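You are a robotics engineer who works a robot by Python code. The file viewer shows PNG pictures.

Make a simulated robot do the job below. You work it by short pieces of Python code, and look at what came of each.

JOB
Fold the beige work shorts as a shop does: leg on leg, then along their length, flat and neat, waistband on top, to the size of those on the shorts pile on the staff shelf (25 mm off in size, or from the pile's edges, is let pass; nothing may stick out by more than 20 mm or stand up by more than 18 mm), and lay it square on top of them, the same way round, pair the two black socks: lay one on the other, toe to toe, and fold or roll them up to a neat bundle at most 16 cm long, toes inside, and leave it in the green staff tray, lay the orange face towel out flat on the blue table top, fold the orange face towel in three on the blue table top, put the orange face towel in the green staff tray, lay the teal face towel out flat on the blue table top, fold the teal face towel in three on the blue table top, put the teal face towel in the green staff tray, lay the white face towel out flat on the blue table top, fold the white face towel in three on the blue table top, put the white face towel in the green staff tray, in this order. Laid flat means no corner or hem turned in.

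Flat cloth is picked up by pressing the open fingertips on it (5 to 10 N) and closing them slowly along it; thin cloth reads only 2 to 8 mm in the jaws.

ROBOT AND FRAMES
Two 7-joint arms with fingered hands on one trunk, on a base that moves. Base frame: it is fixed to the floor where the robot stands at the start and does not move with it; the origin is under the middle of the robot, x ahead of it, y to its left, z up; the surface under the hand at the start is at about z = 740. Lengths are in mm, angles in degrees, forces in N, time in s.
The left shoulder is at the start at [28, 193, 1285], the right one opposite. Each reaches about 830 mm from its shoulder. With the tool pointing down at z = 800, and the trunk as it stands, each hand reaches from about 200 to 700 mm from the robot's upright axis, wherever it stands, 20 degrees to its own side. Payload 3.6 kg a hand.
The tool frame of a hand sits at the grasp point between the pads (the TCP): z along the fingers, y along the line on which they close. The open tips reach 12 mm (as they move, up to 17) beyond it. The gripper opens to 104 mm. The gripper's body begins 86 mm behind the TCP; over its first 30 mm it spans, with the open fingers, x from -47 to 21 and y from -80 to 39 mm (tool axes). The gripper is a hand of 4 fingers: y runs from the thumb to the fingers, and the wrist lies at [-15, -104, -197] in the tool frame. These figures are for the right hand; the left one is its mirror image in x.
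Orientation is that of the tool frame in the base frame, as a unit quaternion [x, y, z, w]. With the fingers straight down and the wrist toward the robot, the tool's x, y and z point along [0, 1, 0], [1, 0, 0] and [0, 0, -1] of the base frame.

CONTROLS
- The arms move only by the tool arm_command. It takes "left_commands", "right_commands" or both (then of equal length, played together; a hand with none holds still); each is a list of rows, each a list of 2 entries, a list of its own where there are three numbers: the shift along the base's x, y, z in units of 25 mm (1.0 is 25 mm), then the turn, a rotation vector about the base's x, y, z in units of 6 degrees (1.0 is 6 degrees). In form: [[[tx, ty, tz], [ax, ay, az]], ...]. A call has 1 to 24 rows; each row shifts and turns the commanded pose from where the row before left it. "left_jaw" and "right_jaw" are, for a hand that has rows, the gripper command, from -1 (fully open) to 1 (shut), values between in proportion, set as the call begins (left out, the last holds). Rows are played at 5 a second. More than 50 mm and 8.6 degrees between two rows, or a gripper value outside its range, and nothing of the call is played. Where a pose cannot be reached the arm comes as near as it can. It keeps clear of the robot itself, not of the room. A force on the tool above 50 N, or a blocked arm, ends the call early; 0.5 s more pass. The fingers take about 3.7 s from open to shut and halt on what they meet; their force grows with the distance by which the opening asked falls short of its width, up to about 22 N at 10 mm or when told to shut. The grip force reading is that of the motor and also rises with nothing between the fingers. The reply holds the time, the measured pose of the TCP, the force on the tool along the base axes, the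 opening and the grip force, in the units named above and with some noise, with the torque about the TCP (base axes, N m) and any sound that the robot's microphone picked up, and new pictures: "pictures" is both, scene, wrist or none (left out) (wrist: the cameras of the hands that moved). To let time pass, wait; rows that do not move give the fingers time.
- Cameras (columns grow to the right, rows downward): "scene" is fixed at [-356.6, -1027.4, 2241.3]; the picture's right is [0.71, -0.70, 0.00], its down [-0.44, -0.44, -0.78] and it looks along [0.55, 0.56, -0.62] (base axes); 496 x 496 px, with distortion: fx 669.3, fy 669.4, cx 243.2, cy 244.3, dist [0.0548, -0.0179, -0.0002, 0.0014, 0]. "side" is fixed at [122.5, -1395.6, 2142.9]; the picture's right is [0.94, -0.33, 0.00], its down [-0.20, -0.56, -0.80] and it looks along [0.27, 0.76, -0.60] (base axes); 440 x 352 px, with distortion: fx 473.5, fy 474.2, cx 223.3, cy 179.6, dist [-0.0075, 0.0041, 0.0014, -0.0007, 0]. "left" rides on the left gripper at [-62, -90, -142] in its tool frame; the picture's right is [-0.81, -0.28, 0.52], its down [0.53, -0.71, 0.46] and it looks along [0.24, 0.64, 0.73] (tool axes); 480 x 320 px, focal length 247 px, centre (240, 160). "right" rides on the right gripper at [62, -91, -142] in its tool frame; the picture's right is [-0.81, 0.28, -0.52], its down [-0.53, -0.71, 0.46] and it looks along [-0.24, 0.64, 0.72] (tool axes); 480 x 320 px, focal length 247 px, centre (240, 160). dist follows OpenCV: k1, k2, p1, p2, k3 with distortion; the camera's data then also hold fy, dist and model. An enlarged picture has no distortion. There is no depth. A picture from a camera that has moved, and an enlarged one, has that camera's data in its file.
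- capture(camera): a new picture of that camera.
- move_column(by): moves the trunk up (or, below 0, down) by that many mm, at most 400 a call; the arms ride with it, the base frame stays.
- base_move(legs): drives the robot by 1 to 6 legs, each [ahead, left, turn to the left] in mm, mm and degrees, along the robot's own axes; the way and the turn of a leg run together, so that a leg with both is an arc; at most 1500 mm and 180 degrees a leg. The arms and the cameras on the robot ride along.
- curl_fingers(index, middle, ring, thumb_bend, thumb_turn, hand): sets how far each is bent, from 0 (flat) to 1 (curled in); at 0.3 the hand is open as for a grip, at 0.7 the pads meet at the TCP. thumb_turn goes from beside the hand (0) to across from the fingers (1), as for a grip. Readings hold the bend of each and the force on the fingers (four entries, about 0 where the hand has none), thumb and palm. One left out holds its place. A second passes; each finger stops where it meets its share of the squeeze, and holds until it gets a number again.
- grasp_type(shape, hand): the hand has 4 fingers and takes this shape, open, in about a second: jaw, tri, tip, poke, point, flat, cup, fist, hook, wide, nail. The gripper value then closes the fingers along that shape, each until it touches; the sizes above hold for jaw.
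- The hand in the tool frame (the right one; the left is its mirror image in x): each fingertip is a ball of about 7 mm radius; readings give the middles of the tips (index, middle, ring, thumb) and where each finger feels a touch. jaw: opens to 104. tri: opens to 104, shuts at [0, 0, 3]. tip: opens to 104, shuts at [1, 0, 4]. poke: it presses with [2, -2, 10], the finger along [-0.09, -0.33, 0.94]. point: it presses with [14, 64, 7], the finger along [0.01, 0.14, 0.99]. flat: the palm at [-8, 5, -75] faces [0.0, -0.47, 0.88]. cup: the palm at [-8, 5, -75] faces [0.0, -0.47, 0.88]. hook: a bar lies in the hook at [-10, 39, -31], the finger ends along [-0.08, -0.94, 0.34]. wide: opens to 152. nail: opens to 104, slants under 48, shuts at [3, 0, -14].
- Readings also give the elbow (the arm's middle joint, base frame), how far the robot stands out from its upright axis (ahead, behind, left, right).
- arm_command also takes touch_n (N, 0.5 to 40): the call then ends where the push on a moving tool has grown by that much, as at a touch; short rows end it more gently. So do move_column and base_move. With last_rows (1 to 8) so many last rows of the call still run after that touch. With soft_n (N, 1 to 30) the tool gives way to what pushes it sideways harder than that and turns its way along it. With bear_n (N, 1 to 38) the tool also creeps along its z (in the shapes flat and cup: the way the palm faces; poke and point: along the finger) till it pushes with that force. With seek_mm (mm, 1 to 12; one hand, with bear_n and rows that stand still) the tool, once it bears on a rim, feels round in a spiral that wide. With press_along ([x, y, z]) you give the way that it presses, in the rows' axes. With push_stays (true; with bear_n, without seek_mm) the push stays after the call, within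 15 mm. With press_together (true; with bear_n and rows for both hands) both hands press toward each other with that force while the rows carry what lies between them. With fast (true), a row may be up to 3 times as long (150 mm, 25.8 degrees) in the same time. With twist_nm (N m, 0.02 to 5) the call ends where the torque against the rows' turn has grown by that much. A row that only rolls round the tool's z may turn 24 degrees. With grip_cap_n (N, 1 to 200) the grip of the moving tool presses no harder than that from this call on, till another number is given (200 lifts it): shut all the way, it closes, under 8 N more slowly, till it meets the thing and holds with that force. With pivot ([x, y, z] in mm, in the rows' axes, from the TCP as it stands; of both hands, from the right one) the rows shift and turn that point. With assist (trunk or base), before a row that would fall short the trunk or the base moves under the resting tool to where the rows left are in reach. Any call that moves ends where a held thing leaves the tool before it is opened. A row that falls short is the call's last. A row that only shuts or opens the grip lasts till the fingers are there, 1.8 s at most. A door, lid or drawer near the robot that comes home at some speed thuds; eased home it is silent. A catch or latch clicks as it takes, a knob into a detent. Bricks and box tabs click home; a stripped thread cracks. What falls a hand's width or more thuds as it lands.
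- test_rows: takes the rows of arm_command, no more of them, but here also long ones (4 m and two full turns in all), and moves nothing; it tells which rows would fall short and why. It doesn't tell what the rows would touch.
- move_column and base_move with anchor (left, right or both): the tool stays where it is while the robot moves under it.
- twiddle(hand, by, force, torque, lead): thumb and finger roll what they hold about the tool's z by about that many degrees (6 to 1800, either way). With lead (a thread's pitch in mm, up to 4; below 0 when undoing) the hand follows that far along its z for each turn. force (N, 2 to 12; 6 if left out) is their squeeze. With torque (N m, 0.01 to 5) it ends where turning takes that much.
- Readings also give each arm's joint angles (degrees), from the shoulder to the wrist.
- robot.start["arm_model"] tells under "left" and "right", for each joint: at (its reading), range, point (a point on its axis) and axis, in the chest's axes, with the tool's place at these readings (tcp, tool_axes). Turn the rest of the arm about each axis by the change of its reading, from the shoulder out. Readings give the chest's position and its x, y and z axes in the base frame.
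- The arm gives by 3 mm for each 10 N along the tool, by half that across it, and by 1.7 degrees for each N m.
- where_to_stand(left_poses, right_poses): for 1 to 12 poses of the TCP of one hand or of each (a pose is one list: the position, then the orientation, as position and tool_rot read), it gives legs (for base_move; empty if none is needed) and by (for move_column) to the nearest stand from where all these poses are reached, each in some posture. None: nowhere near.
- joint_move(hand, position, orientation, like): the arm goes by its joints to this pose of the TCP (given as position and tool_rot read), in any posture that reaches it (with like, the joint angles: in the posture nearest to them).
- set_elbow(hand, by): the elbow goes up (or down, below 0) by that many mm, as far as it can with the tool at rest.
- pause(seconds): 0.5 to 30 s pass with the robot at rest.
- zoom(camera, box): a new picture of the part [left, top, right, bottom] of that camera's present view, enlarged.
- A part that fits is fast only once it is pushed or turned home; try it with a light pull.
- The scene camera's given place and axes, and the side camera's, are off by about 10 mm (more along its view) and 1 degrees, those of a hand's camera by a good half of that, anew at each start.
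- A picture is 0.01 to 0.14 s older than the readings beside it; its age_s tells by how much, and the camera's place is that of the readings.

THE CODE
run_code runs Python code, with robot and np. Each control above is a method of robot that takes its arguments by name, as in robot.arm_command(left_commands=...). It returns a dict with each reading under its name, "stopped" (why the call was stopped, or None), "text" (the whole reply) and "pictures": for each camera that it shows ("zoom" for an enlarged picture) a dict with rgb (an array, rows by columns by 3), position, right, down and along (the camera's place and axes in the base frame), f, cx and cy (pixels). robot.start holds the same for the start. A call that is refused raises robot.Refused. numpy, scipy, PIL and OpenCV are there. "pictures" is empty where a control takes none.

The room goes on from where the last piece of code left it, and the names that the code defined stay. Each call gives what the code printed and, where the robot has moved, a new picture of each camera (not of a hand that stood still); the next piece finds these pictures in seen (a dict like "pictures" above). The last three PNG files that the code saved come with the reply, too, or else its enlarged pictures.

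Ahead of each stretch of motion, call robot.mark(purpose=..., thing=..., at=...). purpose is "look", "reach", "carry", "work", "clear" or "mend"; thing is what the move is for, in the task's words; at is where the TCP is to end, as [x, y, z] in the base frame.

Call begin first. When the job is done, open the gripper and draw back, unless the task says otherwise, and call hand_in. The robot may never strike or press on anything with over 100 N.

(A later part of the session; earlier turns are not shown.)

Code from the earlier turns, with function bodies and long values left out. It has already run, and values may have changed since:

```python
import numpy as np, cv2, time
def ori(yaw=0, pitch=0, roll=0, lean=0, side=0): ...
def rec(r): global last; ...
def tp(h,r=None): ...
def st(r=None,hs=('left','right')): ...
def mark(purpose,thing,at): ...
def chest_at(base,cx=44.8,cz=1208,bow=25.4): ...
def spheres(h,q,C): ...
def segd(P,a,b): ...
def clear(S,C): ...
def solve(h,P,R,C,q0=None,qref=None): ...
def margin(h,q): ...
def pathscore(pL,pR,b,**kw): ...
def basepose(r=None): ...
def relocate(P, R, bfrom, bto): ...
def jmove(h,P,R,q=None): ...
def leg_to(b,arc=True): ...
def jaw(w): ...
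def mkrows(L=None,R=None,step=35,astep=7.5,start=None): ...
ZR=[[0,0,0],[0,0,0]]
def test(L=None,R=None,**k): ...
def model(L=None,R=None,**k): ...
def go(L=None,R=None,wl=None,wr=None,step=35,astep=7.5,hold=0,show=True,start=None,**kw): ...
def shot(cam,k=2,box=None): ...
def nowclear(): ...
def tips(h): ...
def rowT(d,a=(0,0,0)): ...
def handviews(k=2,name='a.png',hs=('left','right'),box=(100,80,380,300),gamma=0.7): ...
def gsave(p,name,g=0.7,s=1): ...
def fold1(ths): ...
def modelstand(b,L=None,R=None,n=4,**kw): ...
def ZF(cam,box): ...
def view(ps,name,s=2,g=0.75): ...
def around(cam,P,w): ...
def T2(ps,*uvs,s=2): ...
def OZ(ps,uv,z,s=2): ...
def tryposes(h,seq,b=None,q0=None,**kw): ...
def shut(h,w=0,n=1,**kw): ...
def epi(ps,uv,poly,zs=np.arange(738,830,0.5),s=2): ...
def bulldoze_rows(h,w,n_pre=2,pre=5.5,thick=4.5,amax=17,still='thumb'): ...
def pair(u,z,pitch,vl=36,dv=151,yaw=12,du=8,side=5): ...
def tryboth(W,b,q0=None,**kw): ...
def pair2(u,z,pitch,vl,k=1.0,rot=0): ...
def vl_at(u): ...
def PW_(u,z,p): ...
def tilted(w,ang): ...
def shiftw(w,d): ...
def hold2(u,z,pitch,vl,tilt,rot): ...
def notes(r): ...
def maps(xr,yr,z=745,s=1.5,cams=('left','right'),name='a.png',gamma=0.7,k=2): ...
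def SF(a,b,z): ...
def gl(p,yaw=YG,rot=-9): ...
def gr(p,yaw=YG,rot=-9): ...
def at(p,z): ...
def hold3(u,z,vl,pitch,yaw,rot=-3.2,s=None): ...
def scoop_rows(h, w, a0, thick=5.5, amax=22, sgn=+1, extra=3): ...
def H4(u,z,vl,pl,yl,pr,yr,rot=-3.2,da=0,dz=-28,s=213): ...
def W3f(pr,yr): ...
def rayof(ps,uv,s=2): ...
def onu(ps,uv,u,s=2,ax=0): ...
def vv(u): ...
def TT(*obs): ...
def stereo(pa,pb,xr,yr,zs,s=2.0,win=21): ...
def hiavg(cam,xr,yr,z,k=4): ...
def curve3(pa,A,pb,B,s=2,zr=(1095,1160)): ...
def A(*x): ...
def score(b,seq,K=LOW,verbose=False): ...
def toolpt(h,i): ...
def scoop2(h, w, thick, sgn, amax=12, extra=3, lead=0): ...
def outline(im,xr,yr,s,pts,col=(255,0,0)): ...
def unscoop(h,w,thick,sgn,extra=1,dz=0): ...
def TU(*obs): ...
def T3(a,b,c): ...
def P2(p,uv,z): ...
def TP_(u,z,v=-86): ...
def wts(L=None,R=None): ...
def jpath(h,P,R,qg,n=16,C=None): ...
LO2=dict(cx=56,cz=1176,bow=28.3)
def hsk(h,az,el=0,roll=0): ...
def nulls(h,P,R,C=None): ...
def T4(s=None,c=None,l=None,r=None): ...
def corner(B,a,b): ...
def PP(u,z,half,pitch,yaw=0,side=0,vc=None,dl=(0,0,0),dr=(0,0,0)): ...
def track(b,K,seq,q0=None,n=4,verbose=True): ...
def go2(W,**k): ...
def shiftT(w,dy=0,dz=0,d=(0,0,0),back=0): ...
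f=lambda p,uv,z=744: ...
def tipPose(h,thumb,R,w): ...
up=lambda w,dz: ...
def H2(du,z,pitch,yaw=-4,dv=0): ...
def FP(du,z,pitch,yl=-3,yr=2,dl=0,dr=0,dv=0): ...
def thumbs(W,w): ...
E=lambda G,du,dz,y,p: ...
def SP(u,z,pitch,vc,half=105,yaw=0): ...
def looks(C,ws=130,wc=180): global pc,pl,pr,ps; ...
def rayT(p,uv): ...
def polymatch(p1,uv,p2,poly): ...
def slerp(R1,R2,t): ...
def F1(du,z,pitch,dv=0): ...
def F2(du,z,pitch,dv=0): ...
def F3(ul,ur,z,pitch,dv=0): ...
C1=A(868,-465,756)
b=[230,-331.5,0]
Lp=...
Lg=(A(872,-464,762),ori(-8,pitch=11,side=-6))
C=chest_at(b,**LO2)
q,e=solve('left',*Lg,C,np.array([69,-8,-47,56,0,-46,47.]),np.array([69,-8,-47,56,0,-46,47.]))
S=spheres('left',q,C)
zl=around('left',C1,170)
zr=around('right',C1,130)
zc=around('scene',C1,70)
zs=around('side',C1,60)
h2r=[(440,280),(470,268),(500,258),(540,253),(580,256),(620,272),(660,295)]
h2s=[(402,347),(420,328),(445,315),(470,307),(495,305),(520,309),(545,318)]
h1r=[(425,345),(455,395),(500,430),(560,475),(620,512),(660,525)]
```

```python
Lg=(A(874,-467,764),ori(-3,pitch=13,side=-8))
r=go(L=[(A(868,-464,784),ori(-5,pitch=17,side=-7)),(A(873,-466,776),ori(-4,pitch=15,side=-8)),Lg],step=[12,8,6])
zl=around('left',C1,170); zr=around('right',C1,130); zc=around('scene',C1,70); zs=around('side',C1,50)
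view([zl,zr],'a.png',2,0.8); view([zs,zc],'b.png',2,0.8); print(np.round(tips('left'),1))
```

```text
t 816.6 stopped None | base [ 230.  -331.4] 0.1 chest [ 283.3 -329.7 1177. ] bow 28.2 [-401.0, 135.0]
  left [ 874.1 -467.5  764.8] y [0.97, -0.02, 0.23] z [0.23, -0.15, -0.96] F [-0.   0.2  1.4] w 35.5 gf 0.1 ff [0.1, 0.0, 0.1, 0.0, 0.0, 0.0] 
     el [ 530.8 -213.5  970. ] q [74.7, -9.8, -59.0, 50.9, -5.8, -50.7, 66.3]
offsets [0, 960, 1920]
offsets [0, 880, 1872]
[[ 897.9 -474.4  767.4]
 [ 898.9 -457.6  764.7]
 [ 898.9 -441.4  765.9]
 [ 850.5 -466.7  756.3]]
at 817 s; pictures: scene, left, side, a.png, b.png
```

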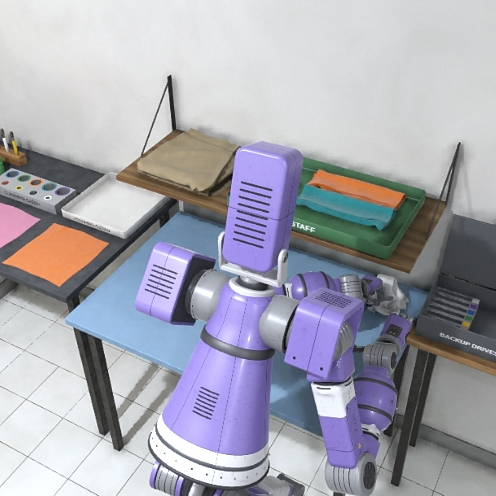

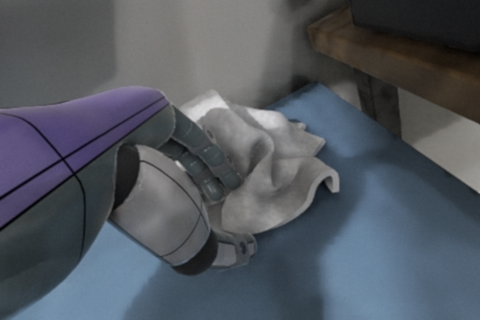

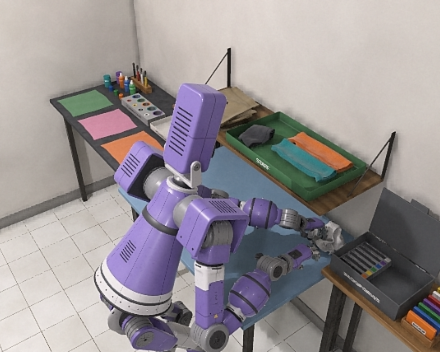

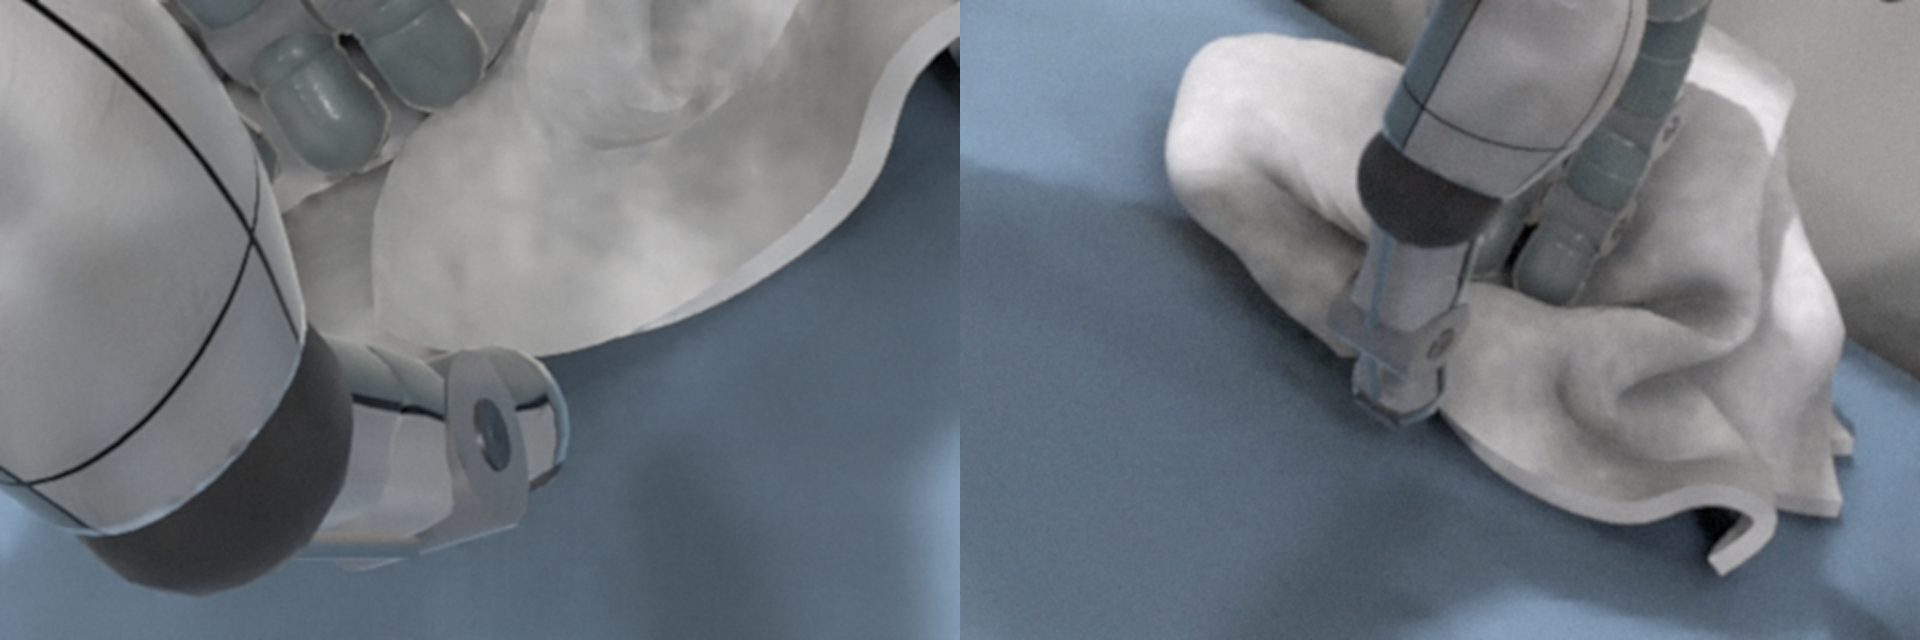

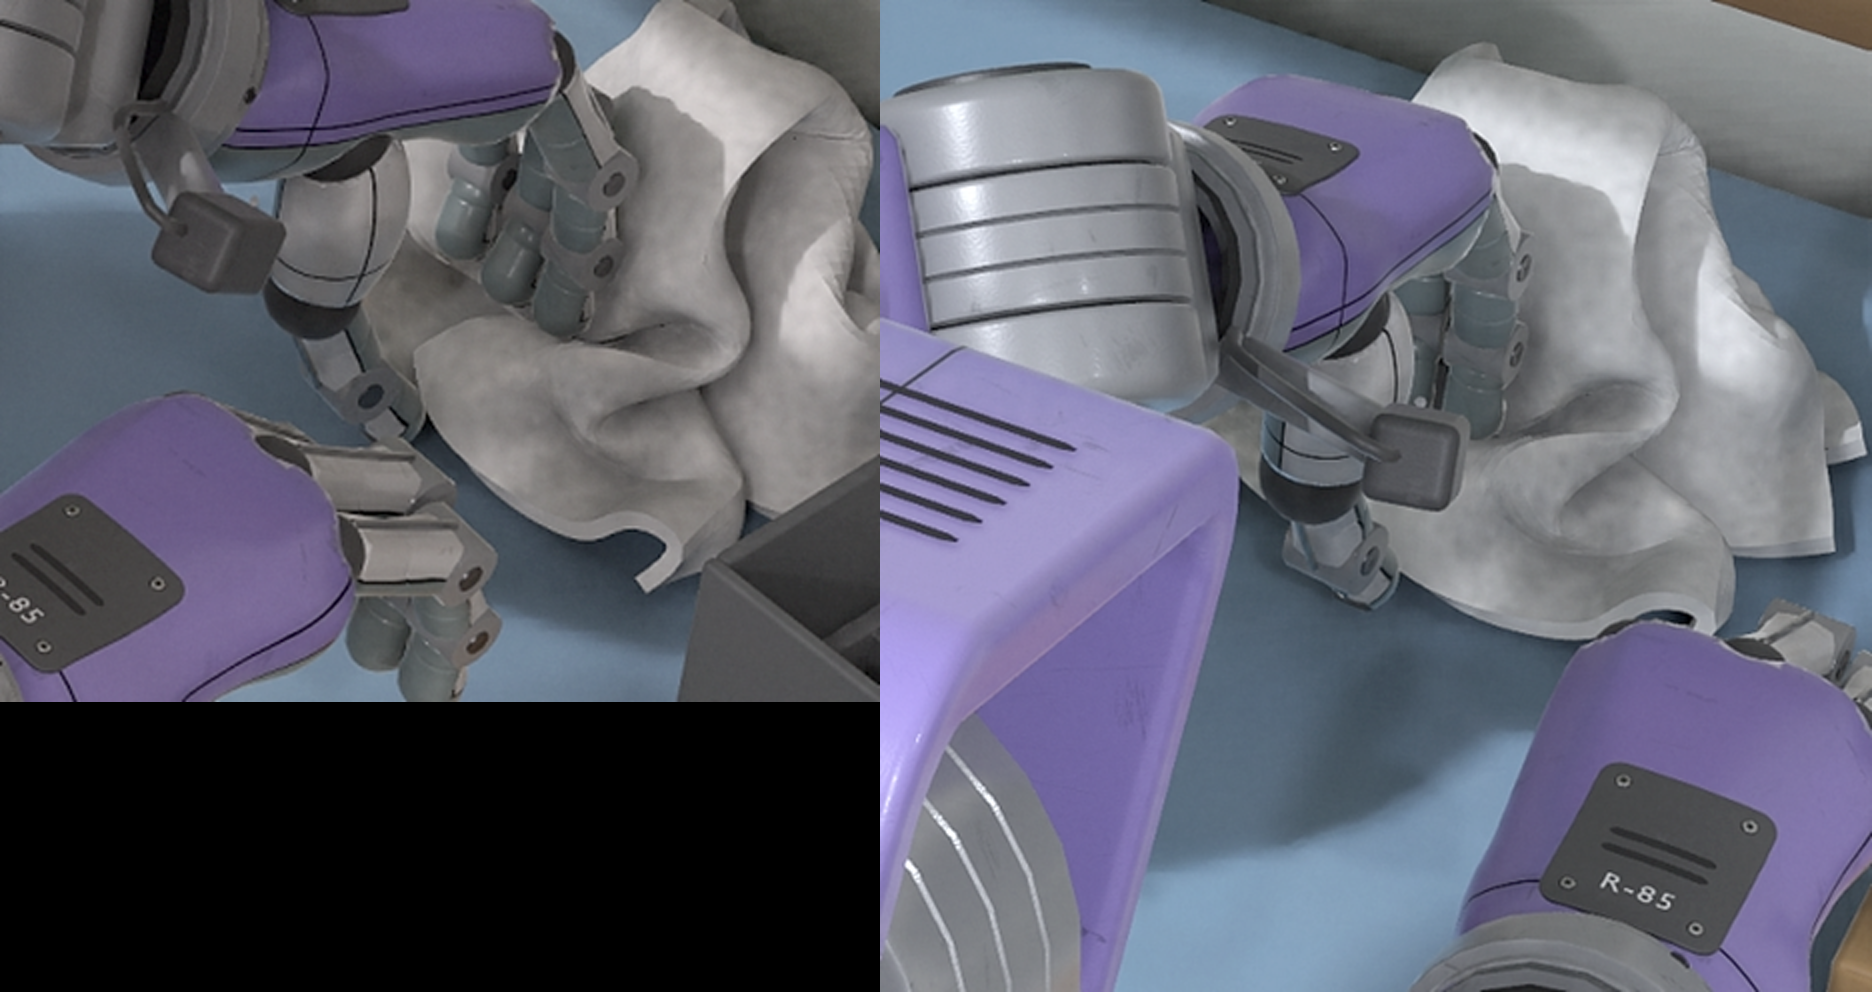

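```python
r=go(L=[(A(879,-468.5,760),ori(-3,pitch=12,side=-8))],step=4,show=False)
zl=around('left',C1,170); zs=around('side',C1,50)
view([zl,zs],'a.png',2,0.8); st(hs=['left']); print(np.round(tips('left'),1))
```

```text
offsets [0, 960, 1840]
t 817.2 stopped None | base [ 230.1 -331.5] 0.1 chest [ 283.2 -329.6 1177.1] bow 28.2 [-401.0, 135.0]
  left [ 879.1 -467.9  760.9] y [0.98, -0.02, 0.22] z [0.21, -0.15, -0.97] F [-0.7  0.5  3.9] w 33.4 gf 0.1 ff [0.0, 0.1, 0.0, 0.0, 0.0, 0.0] 
     el [ 538.8 -218.1  981. ] q [77.5, -10.4, -62.6, 46.7, -2.3, -49.1, 68.1]
[[ 903.7 -474.9  762.2]
 [ 903.9 -458.   760.5]
 [ 903.9 -441.7  761.8]
 [ 855.4 -467.1  752.8]]
at 817 s; pictures: scene, left, side, a.png
```

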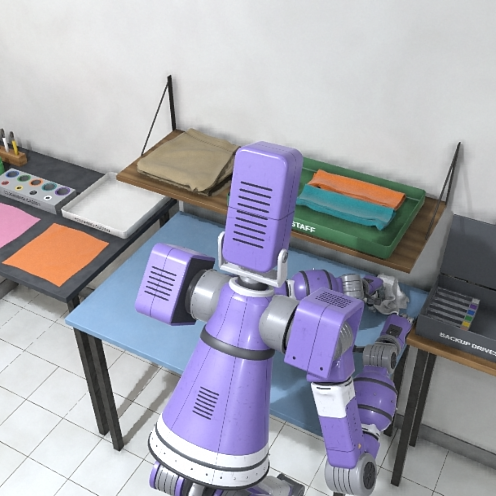

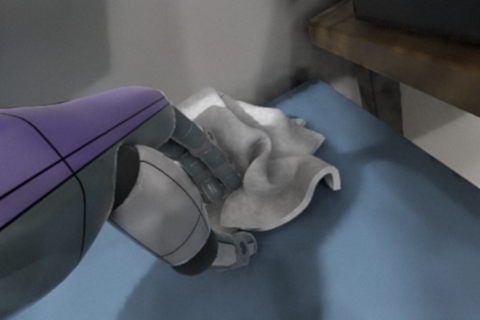

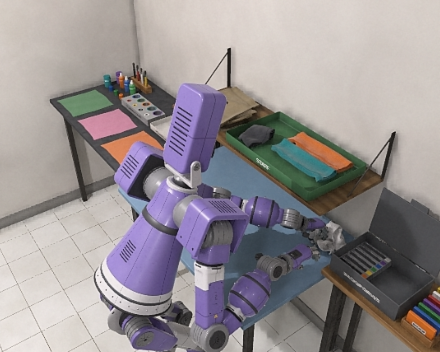

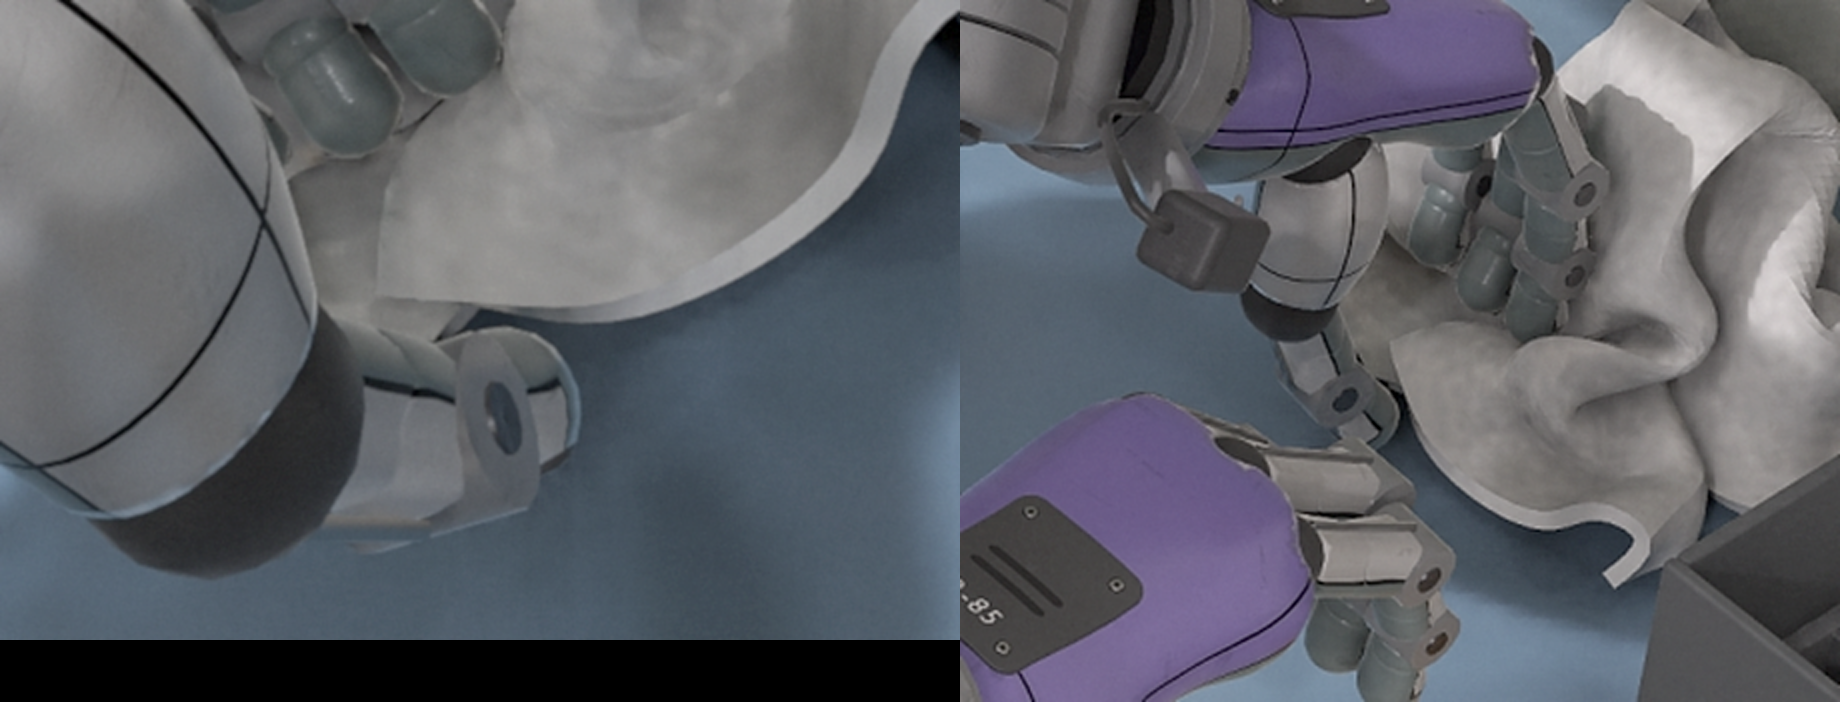

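```python
zr=around('right',C1,130); zc=around('scene',C1,50)
view([zr,zc],'b.png',2,0.8)
print('tip',TT((zl,(376,297)),(zs,(430,343))))
h1s=[(430,343),(440,378),(452,410),(470,440),(495,468),(530,495),(570,510)]
for uv in [(420,299),(470,303),(540,309),(620,303)]: print(np.round(polymatch(zl,uv,zs,h1s)))
print('index',TT((zl,(445,45)),(zs,(572,315))),'middle',TT((zl,(350,108)),(zs,(522,288))))
```

```text
offsets [0, 960, 1952]
tip (array([ 886. , -448. ,  742.8]), array([3.9, 3.9]))
[ 873. -459.  756.]
[ 858. -469.  771.]
[ 850. -478.  777.]
[ 841. -487.  783.]
index (array([ 901.6, -474.4,  764.2]), array([4., 4.])) middle (array([ 898.8, -460.1,  764.3]), array([4.5, 4.5]))
at 817 s; pictures: b.png
```

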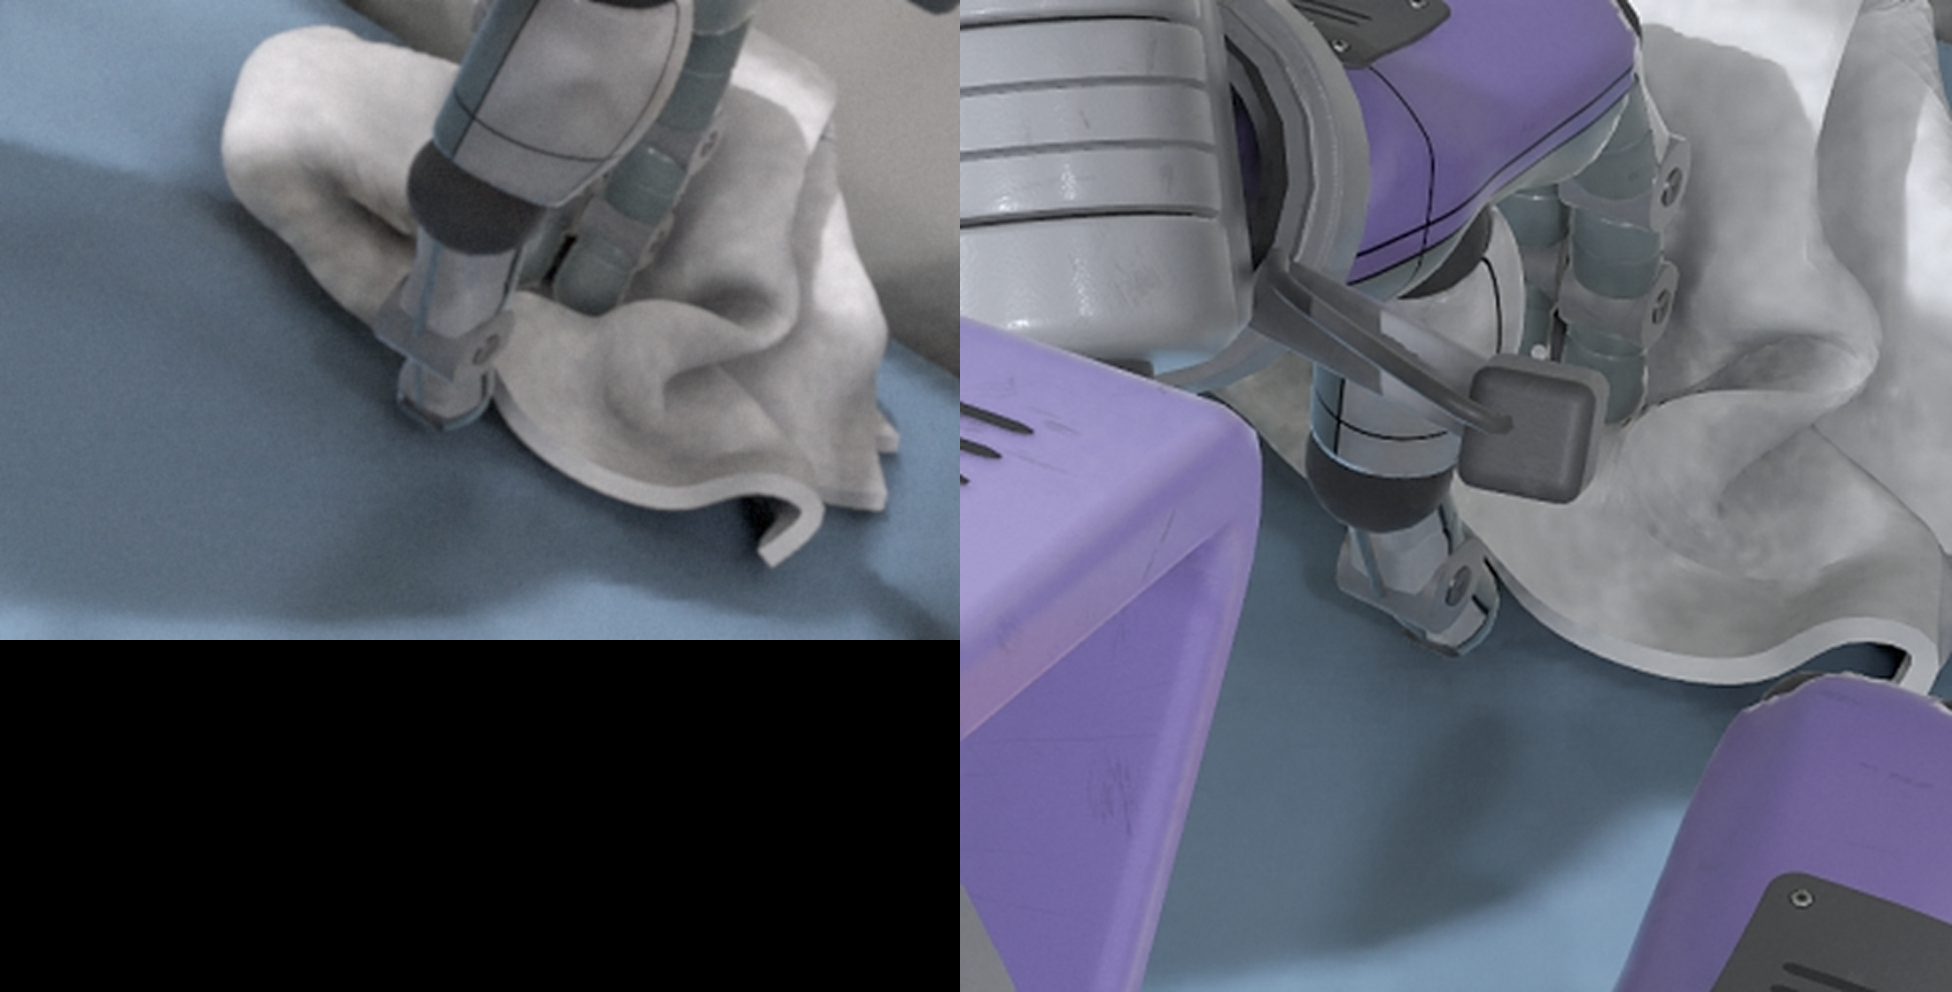

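```python
n=6
rows=[rowT(A(-7/n,0,-0.5/n),A(0,-5/n,0)) for i in range(n)]+[ZR]*3
r=rec(robot.arm_command(left_commands=rows,left_jaw=1)); st(hs=['left'])
mark('carry','white face towel',(850,-455,805))
r=go(L=[(A(868,-467,775),ori(-5,pitch=20,side=-7)),(A(850,-458,805),ori(-10,pitch=28,side=-4))],step=[8,16])
P=tp('left')[0]
zl=around('left',P,220); zr=around('right',P,170); zc=around('scene',P,80); zs=around('side',P,65)
view([zl,zr],'a.png',2,0.8); view([zs,zc],'b.png',2,0.8)
```

```text
t 819.4 stopped None | base [ 230.1 -331.5] 0.1 chest [ 283.1 -329.5 1177.1] bow 28.2 [-401.0, 135.0]
  left [ 872.8 -467.4  760.1] y [0.95, -0.02, 0.3] z [0.29, -0.15, -0.94] F [0.7 1.5 4.2] w 0.0 gf 21.8 ff [0.1, 0.1, 0.0, 0.0, 0.0, 0.0] 
     el [ 546.8 -198.6  984. ] q [80.1, -6.2, -76.8, 52.1, -3.1, -50.2, 82.4]
t 821.1 stopped None | base [ 230.1 -331.5] 0.1 chest [ 283.6 -329.8 1177. ] bow 28.2 [-401.0, 135.0]
  left [ 849.3 -458.   803.3] y [0.87, -0.12, 0.47] z [0.45, -0.14, -0.88] F [0.8 0.8 0.4] w 0.0 gf 22.0 ff [0.0, 0.0, 0.0, 0.1, 0.0, 0.0] 
     el [ 550.6 -145.3  979. ] q [80.6, 3.7, -83.3, 73.5, -12.2, -58.1, 86.7]
offsets [0, 960, 1920]
offsets [0, 880, 1872]
at 821 s; pictures: scene, left, side, a.png, b.png
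```

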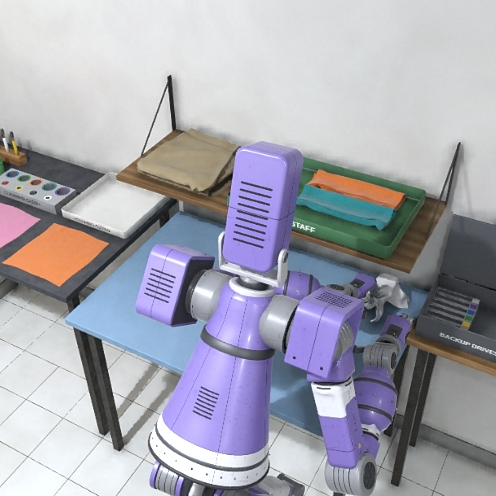

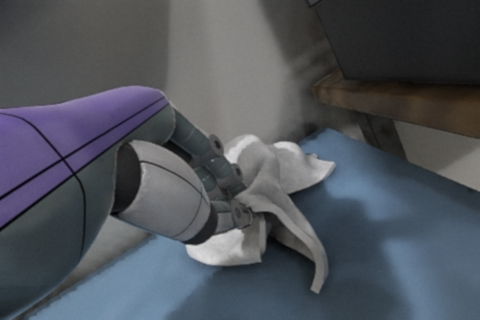

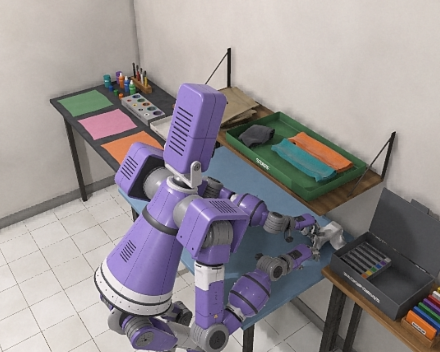

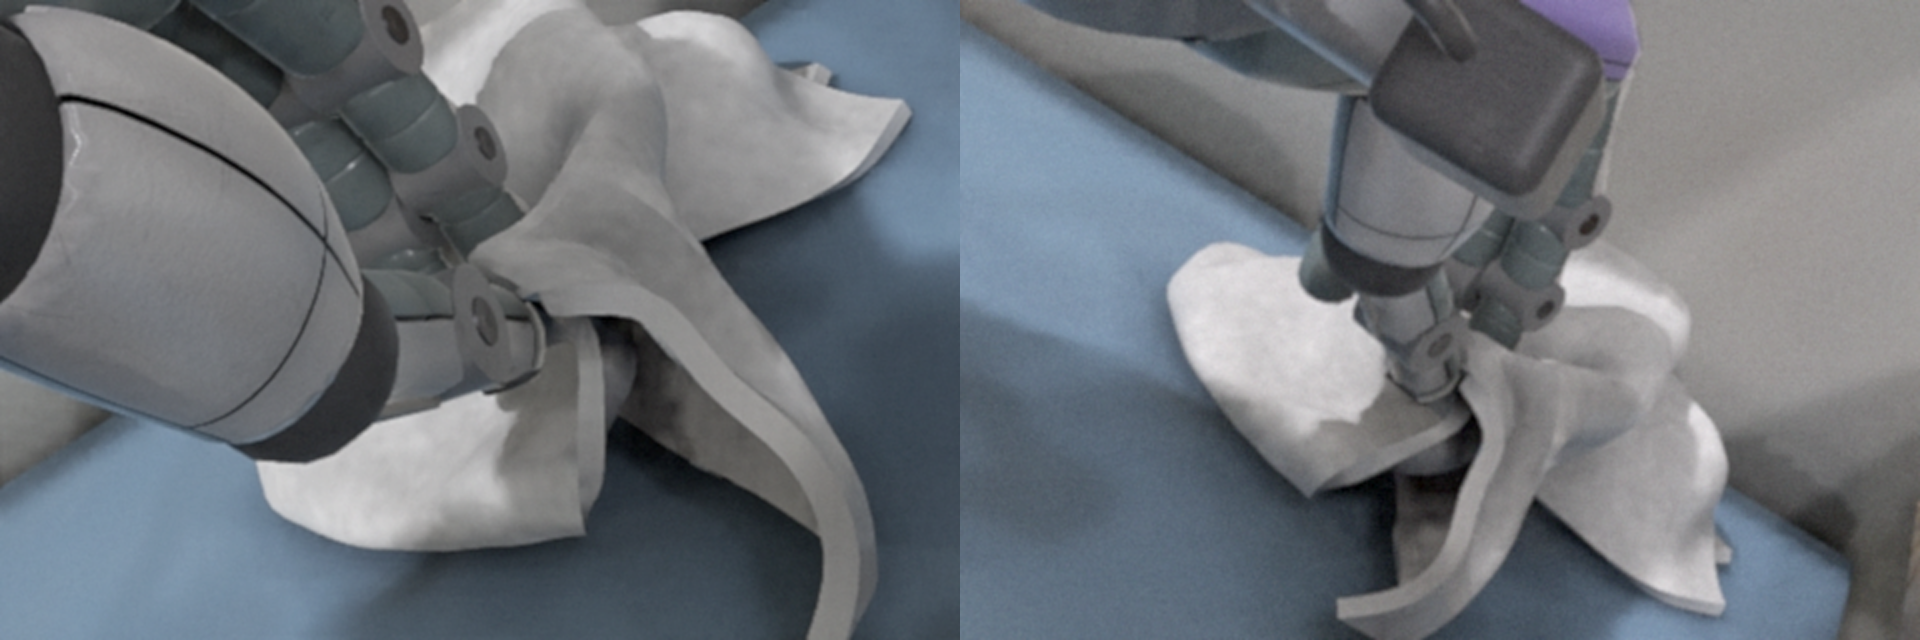

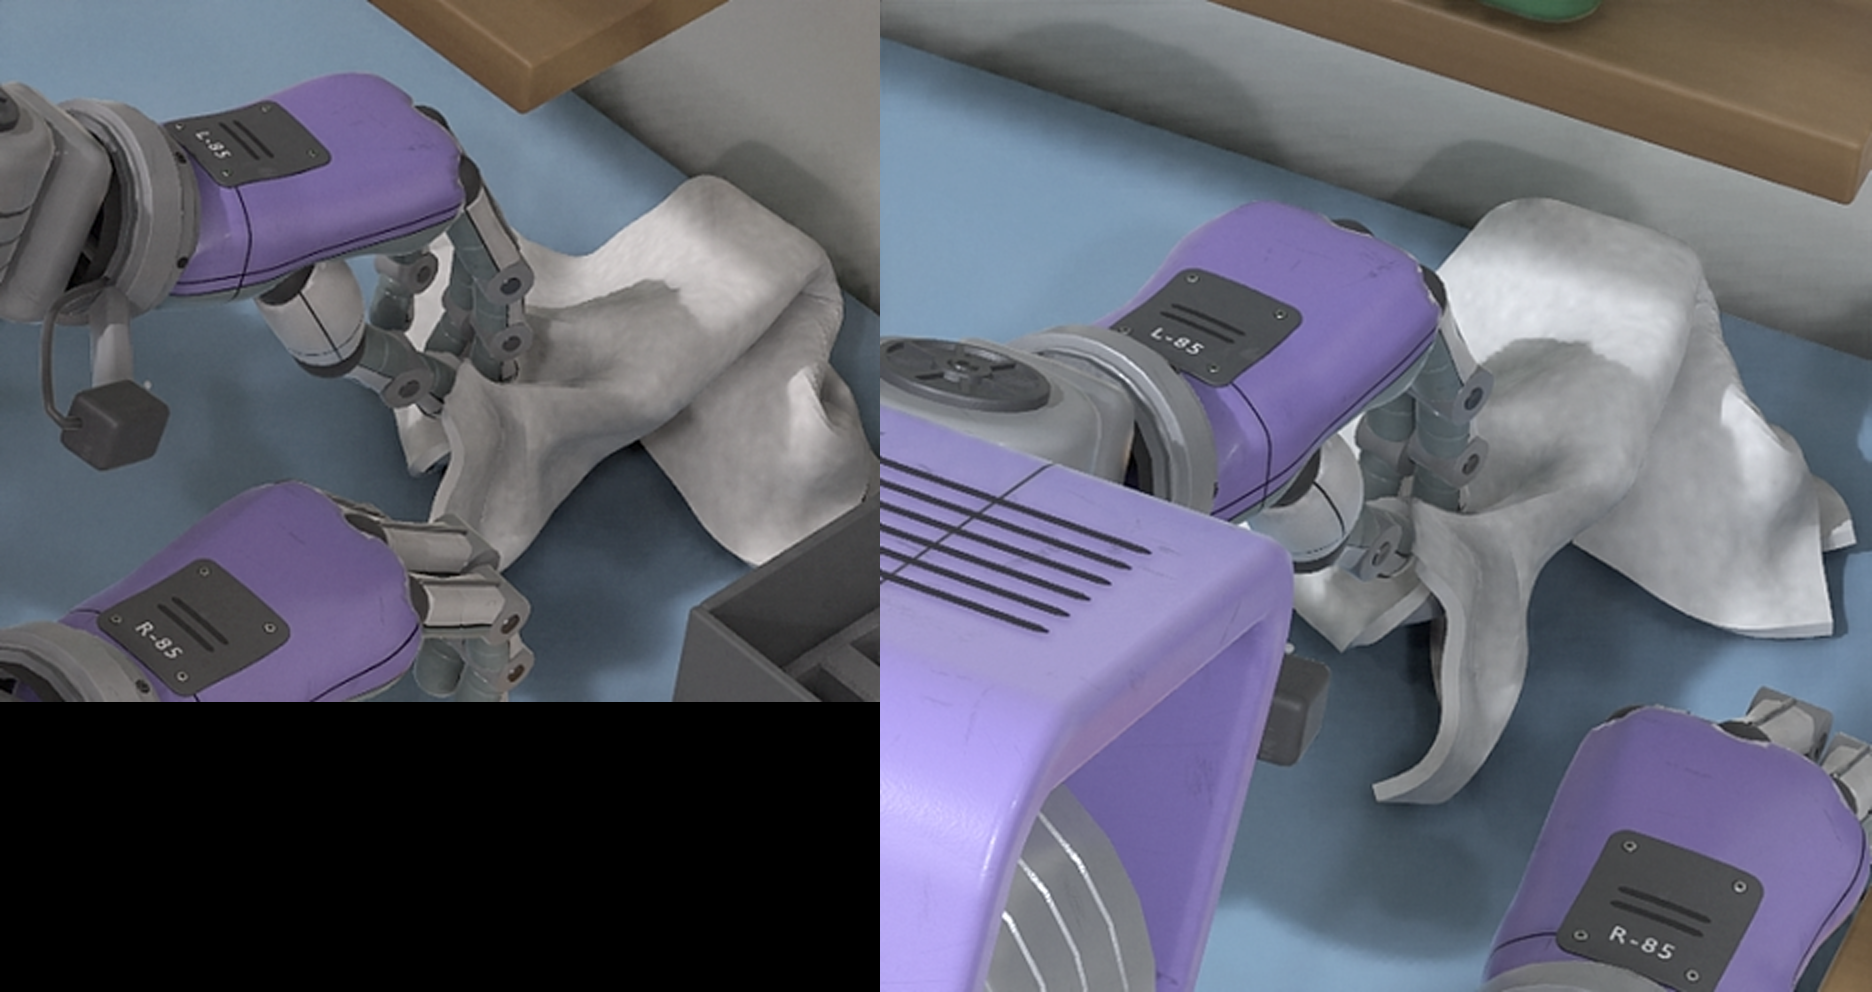

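```python
mark('carry','white face towel',(545,-245,1010))
r=go(L=[(A(825,-420,840),ori(-12,pitch=34,side=-2)),(A(800,-372,875),ori(-12,pitch=38))],step=[22,30],show=False)
if not r['stopped']:
    r=rec(robot.base_move(legs=[leg_to([-30,-204,0])])); print(notes(r),r['stopped'])
    if not r['stopped']:
        r=rec(robot.move_column(by=135)); print(notes(r))
st()
P=tp('left')[0]-A(0,0,110); looks(P,150,220)
```

```text
[] None
[]
t 827.6 stopped None | base [ -29.7 -205.2] 0.2 chest [ -45.2 -203.7 1315.2] bow 6.8 [-536.0, 1.0]
  left [ 540.5 -246.9 1008.3] y [0.77, -0.17, 0.62] z [0.6, -0.13, -0.79] F [1.1 1.2 0.7] w 0.0 gf 22.0 ff [0.1, 0.1, 0.0, 0.0, 0.0, 0.1] 
     el [ 136.5    5.3 1045. ] q [34.1, 6.5, -43.3, 90.9, -23.9, -44.8, 47.5]
  right [ 412.3 -459.6 1002.9] y [0.83, -0.0, 0.56] z [0.56, 0.0, -0.83] F [1.  0.9 1.1] w 38.6 gf 0.1 ff [0.0, 0.0, 0.0, 0.0, 0.0, 0.0] 
     el [ -58.1 -508.2 1022. ] q [-5.5, 20.5, 4.5, 126.0, 10.0, -42.9, 12.8]
offsets [0, 880, 1872]
offsets [0, 960, 1920]
at 832 s; pictures: scene, right, left, side, b.png, a.png
```

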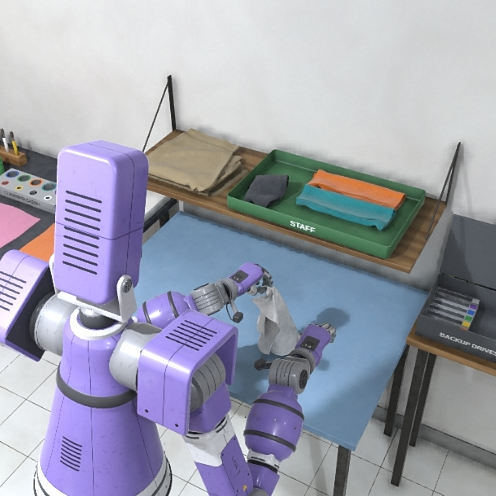

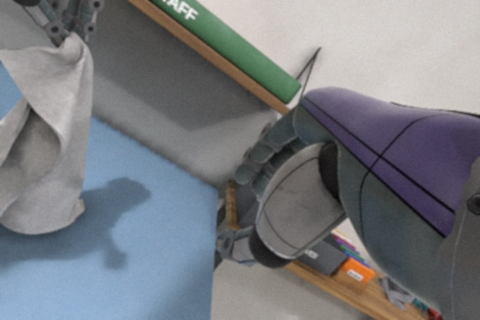

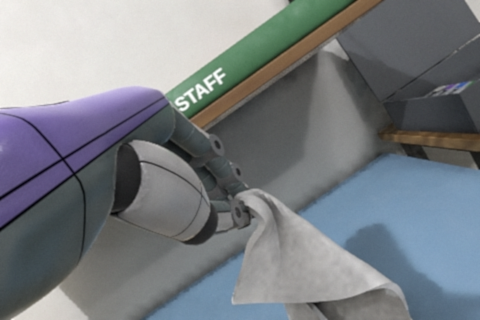

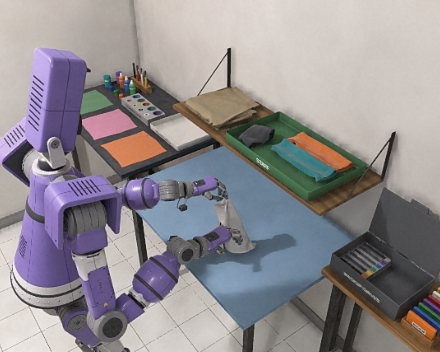

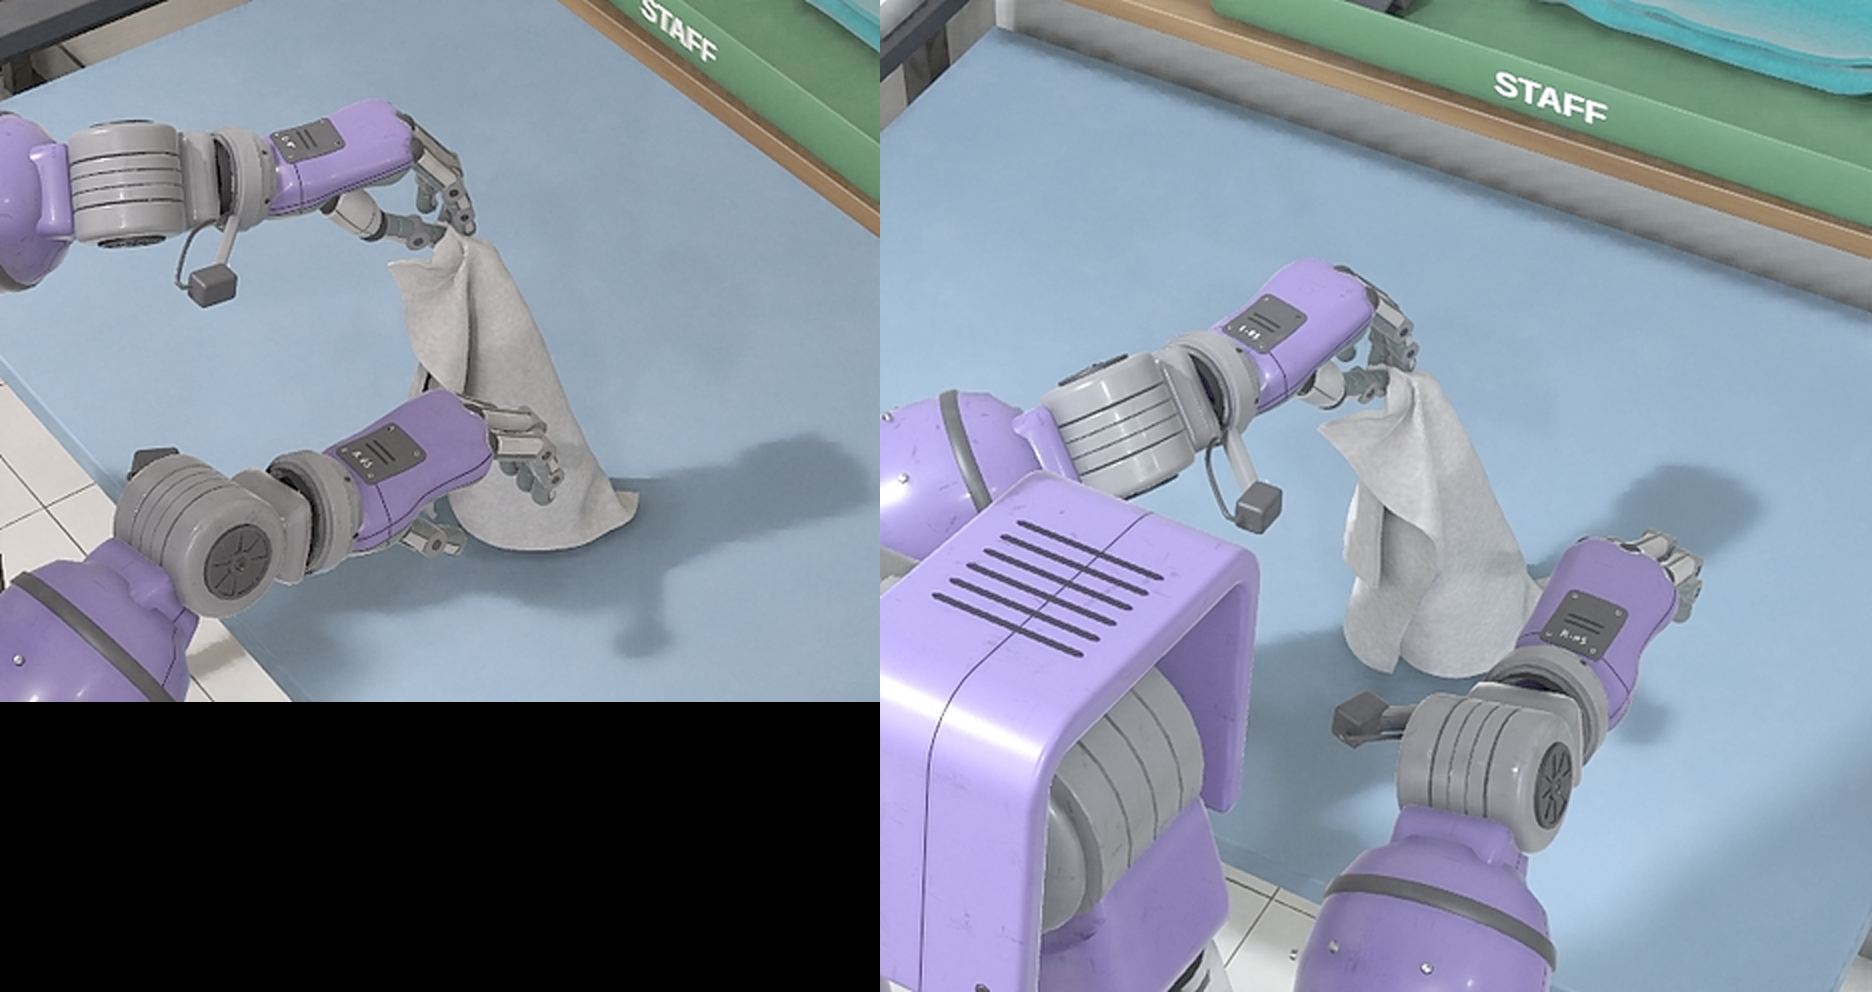

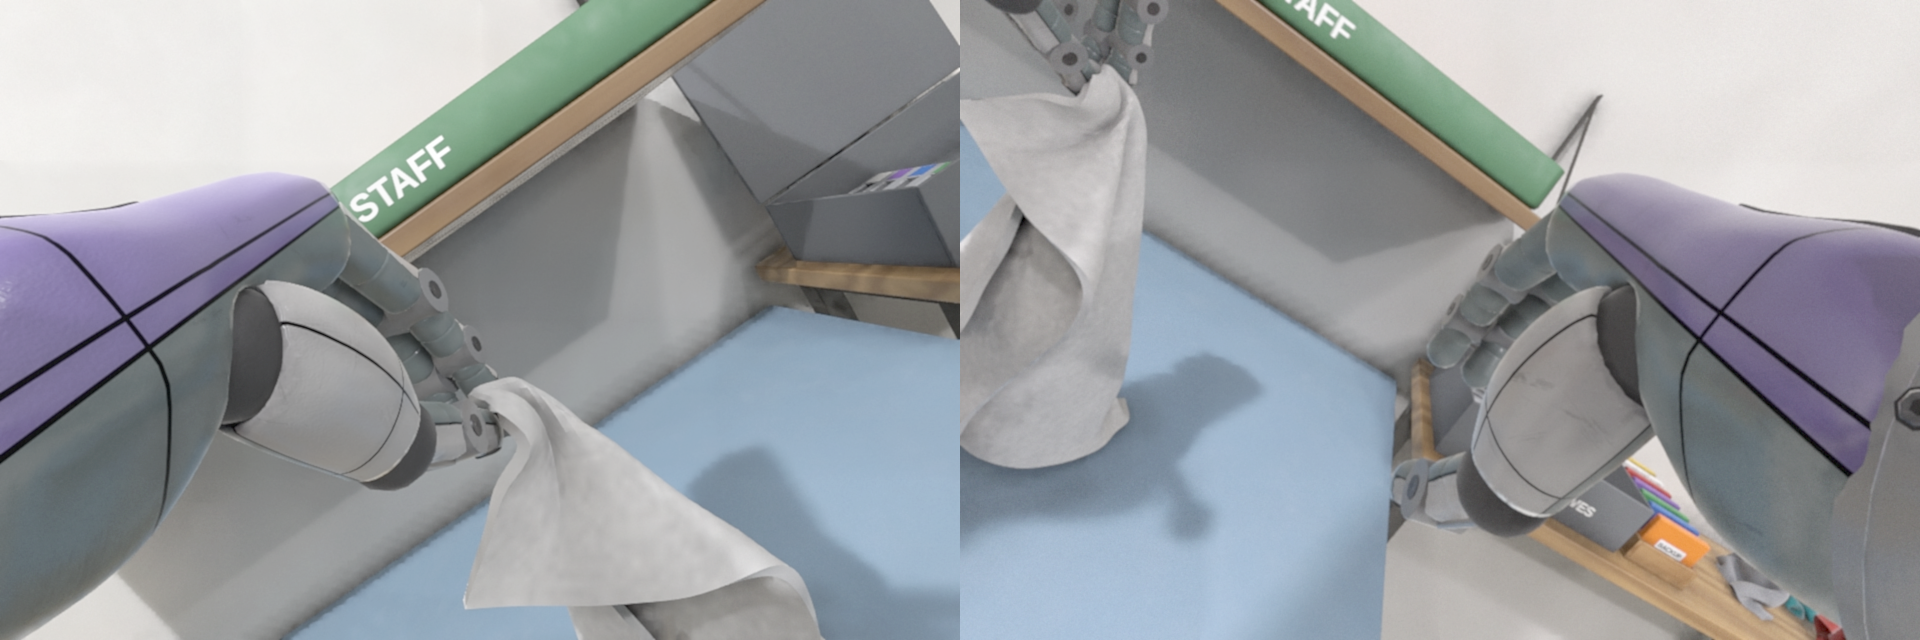

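```python
print(T4(s=(388,263),c=(438,428),l=(465,607)))
zs=around('side',A(500,-250,950),70); zc=around('scene',A(500,-250,930),100)
view([zs,zc],'a.png',2,0.9)
```

```text
(array([ 517.1, -216. ,  968.7]), array([1.1, 2.5, 2.9]))
offsets [0, 880, 1872]
at 832 s; pictures: a.png
```

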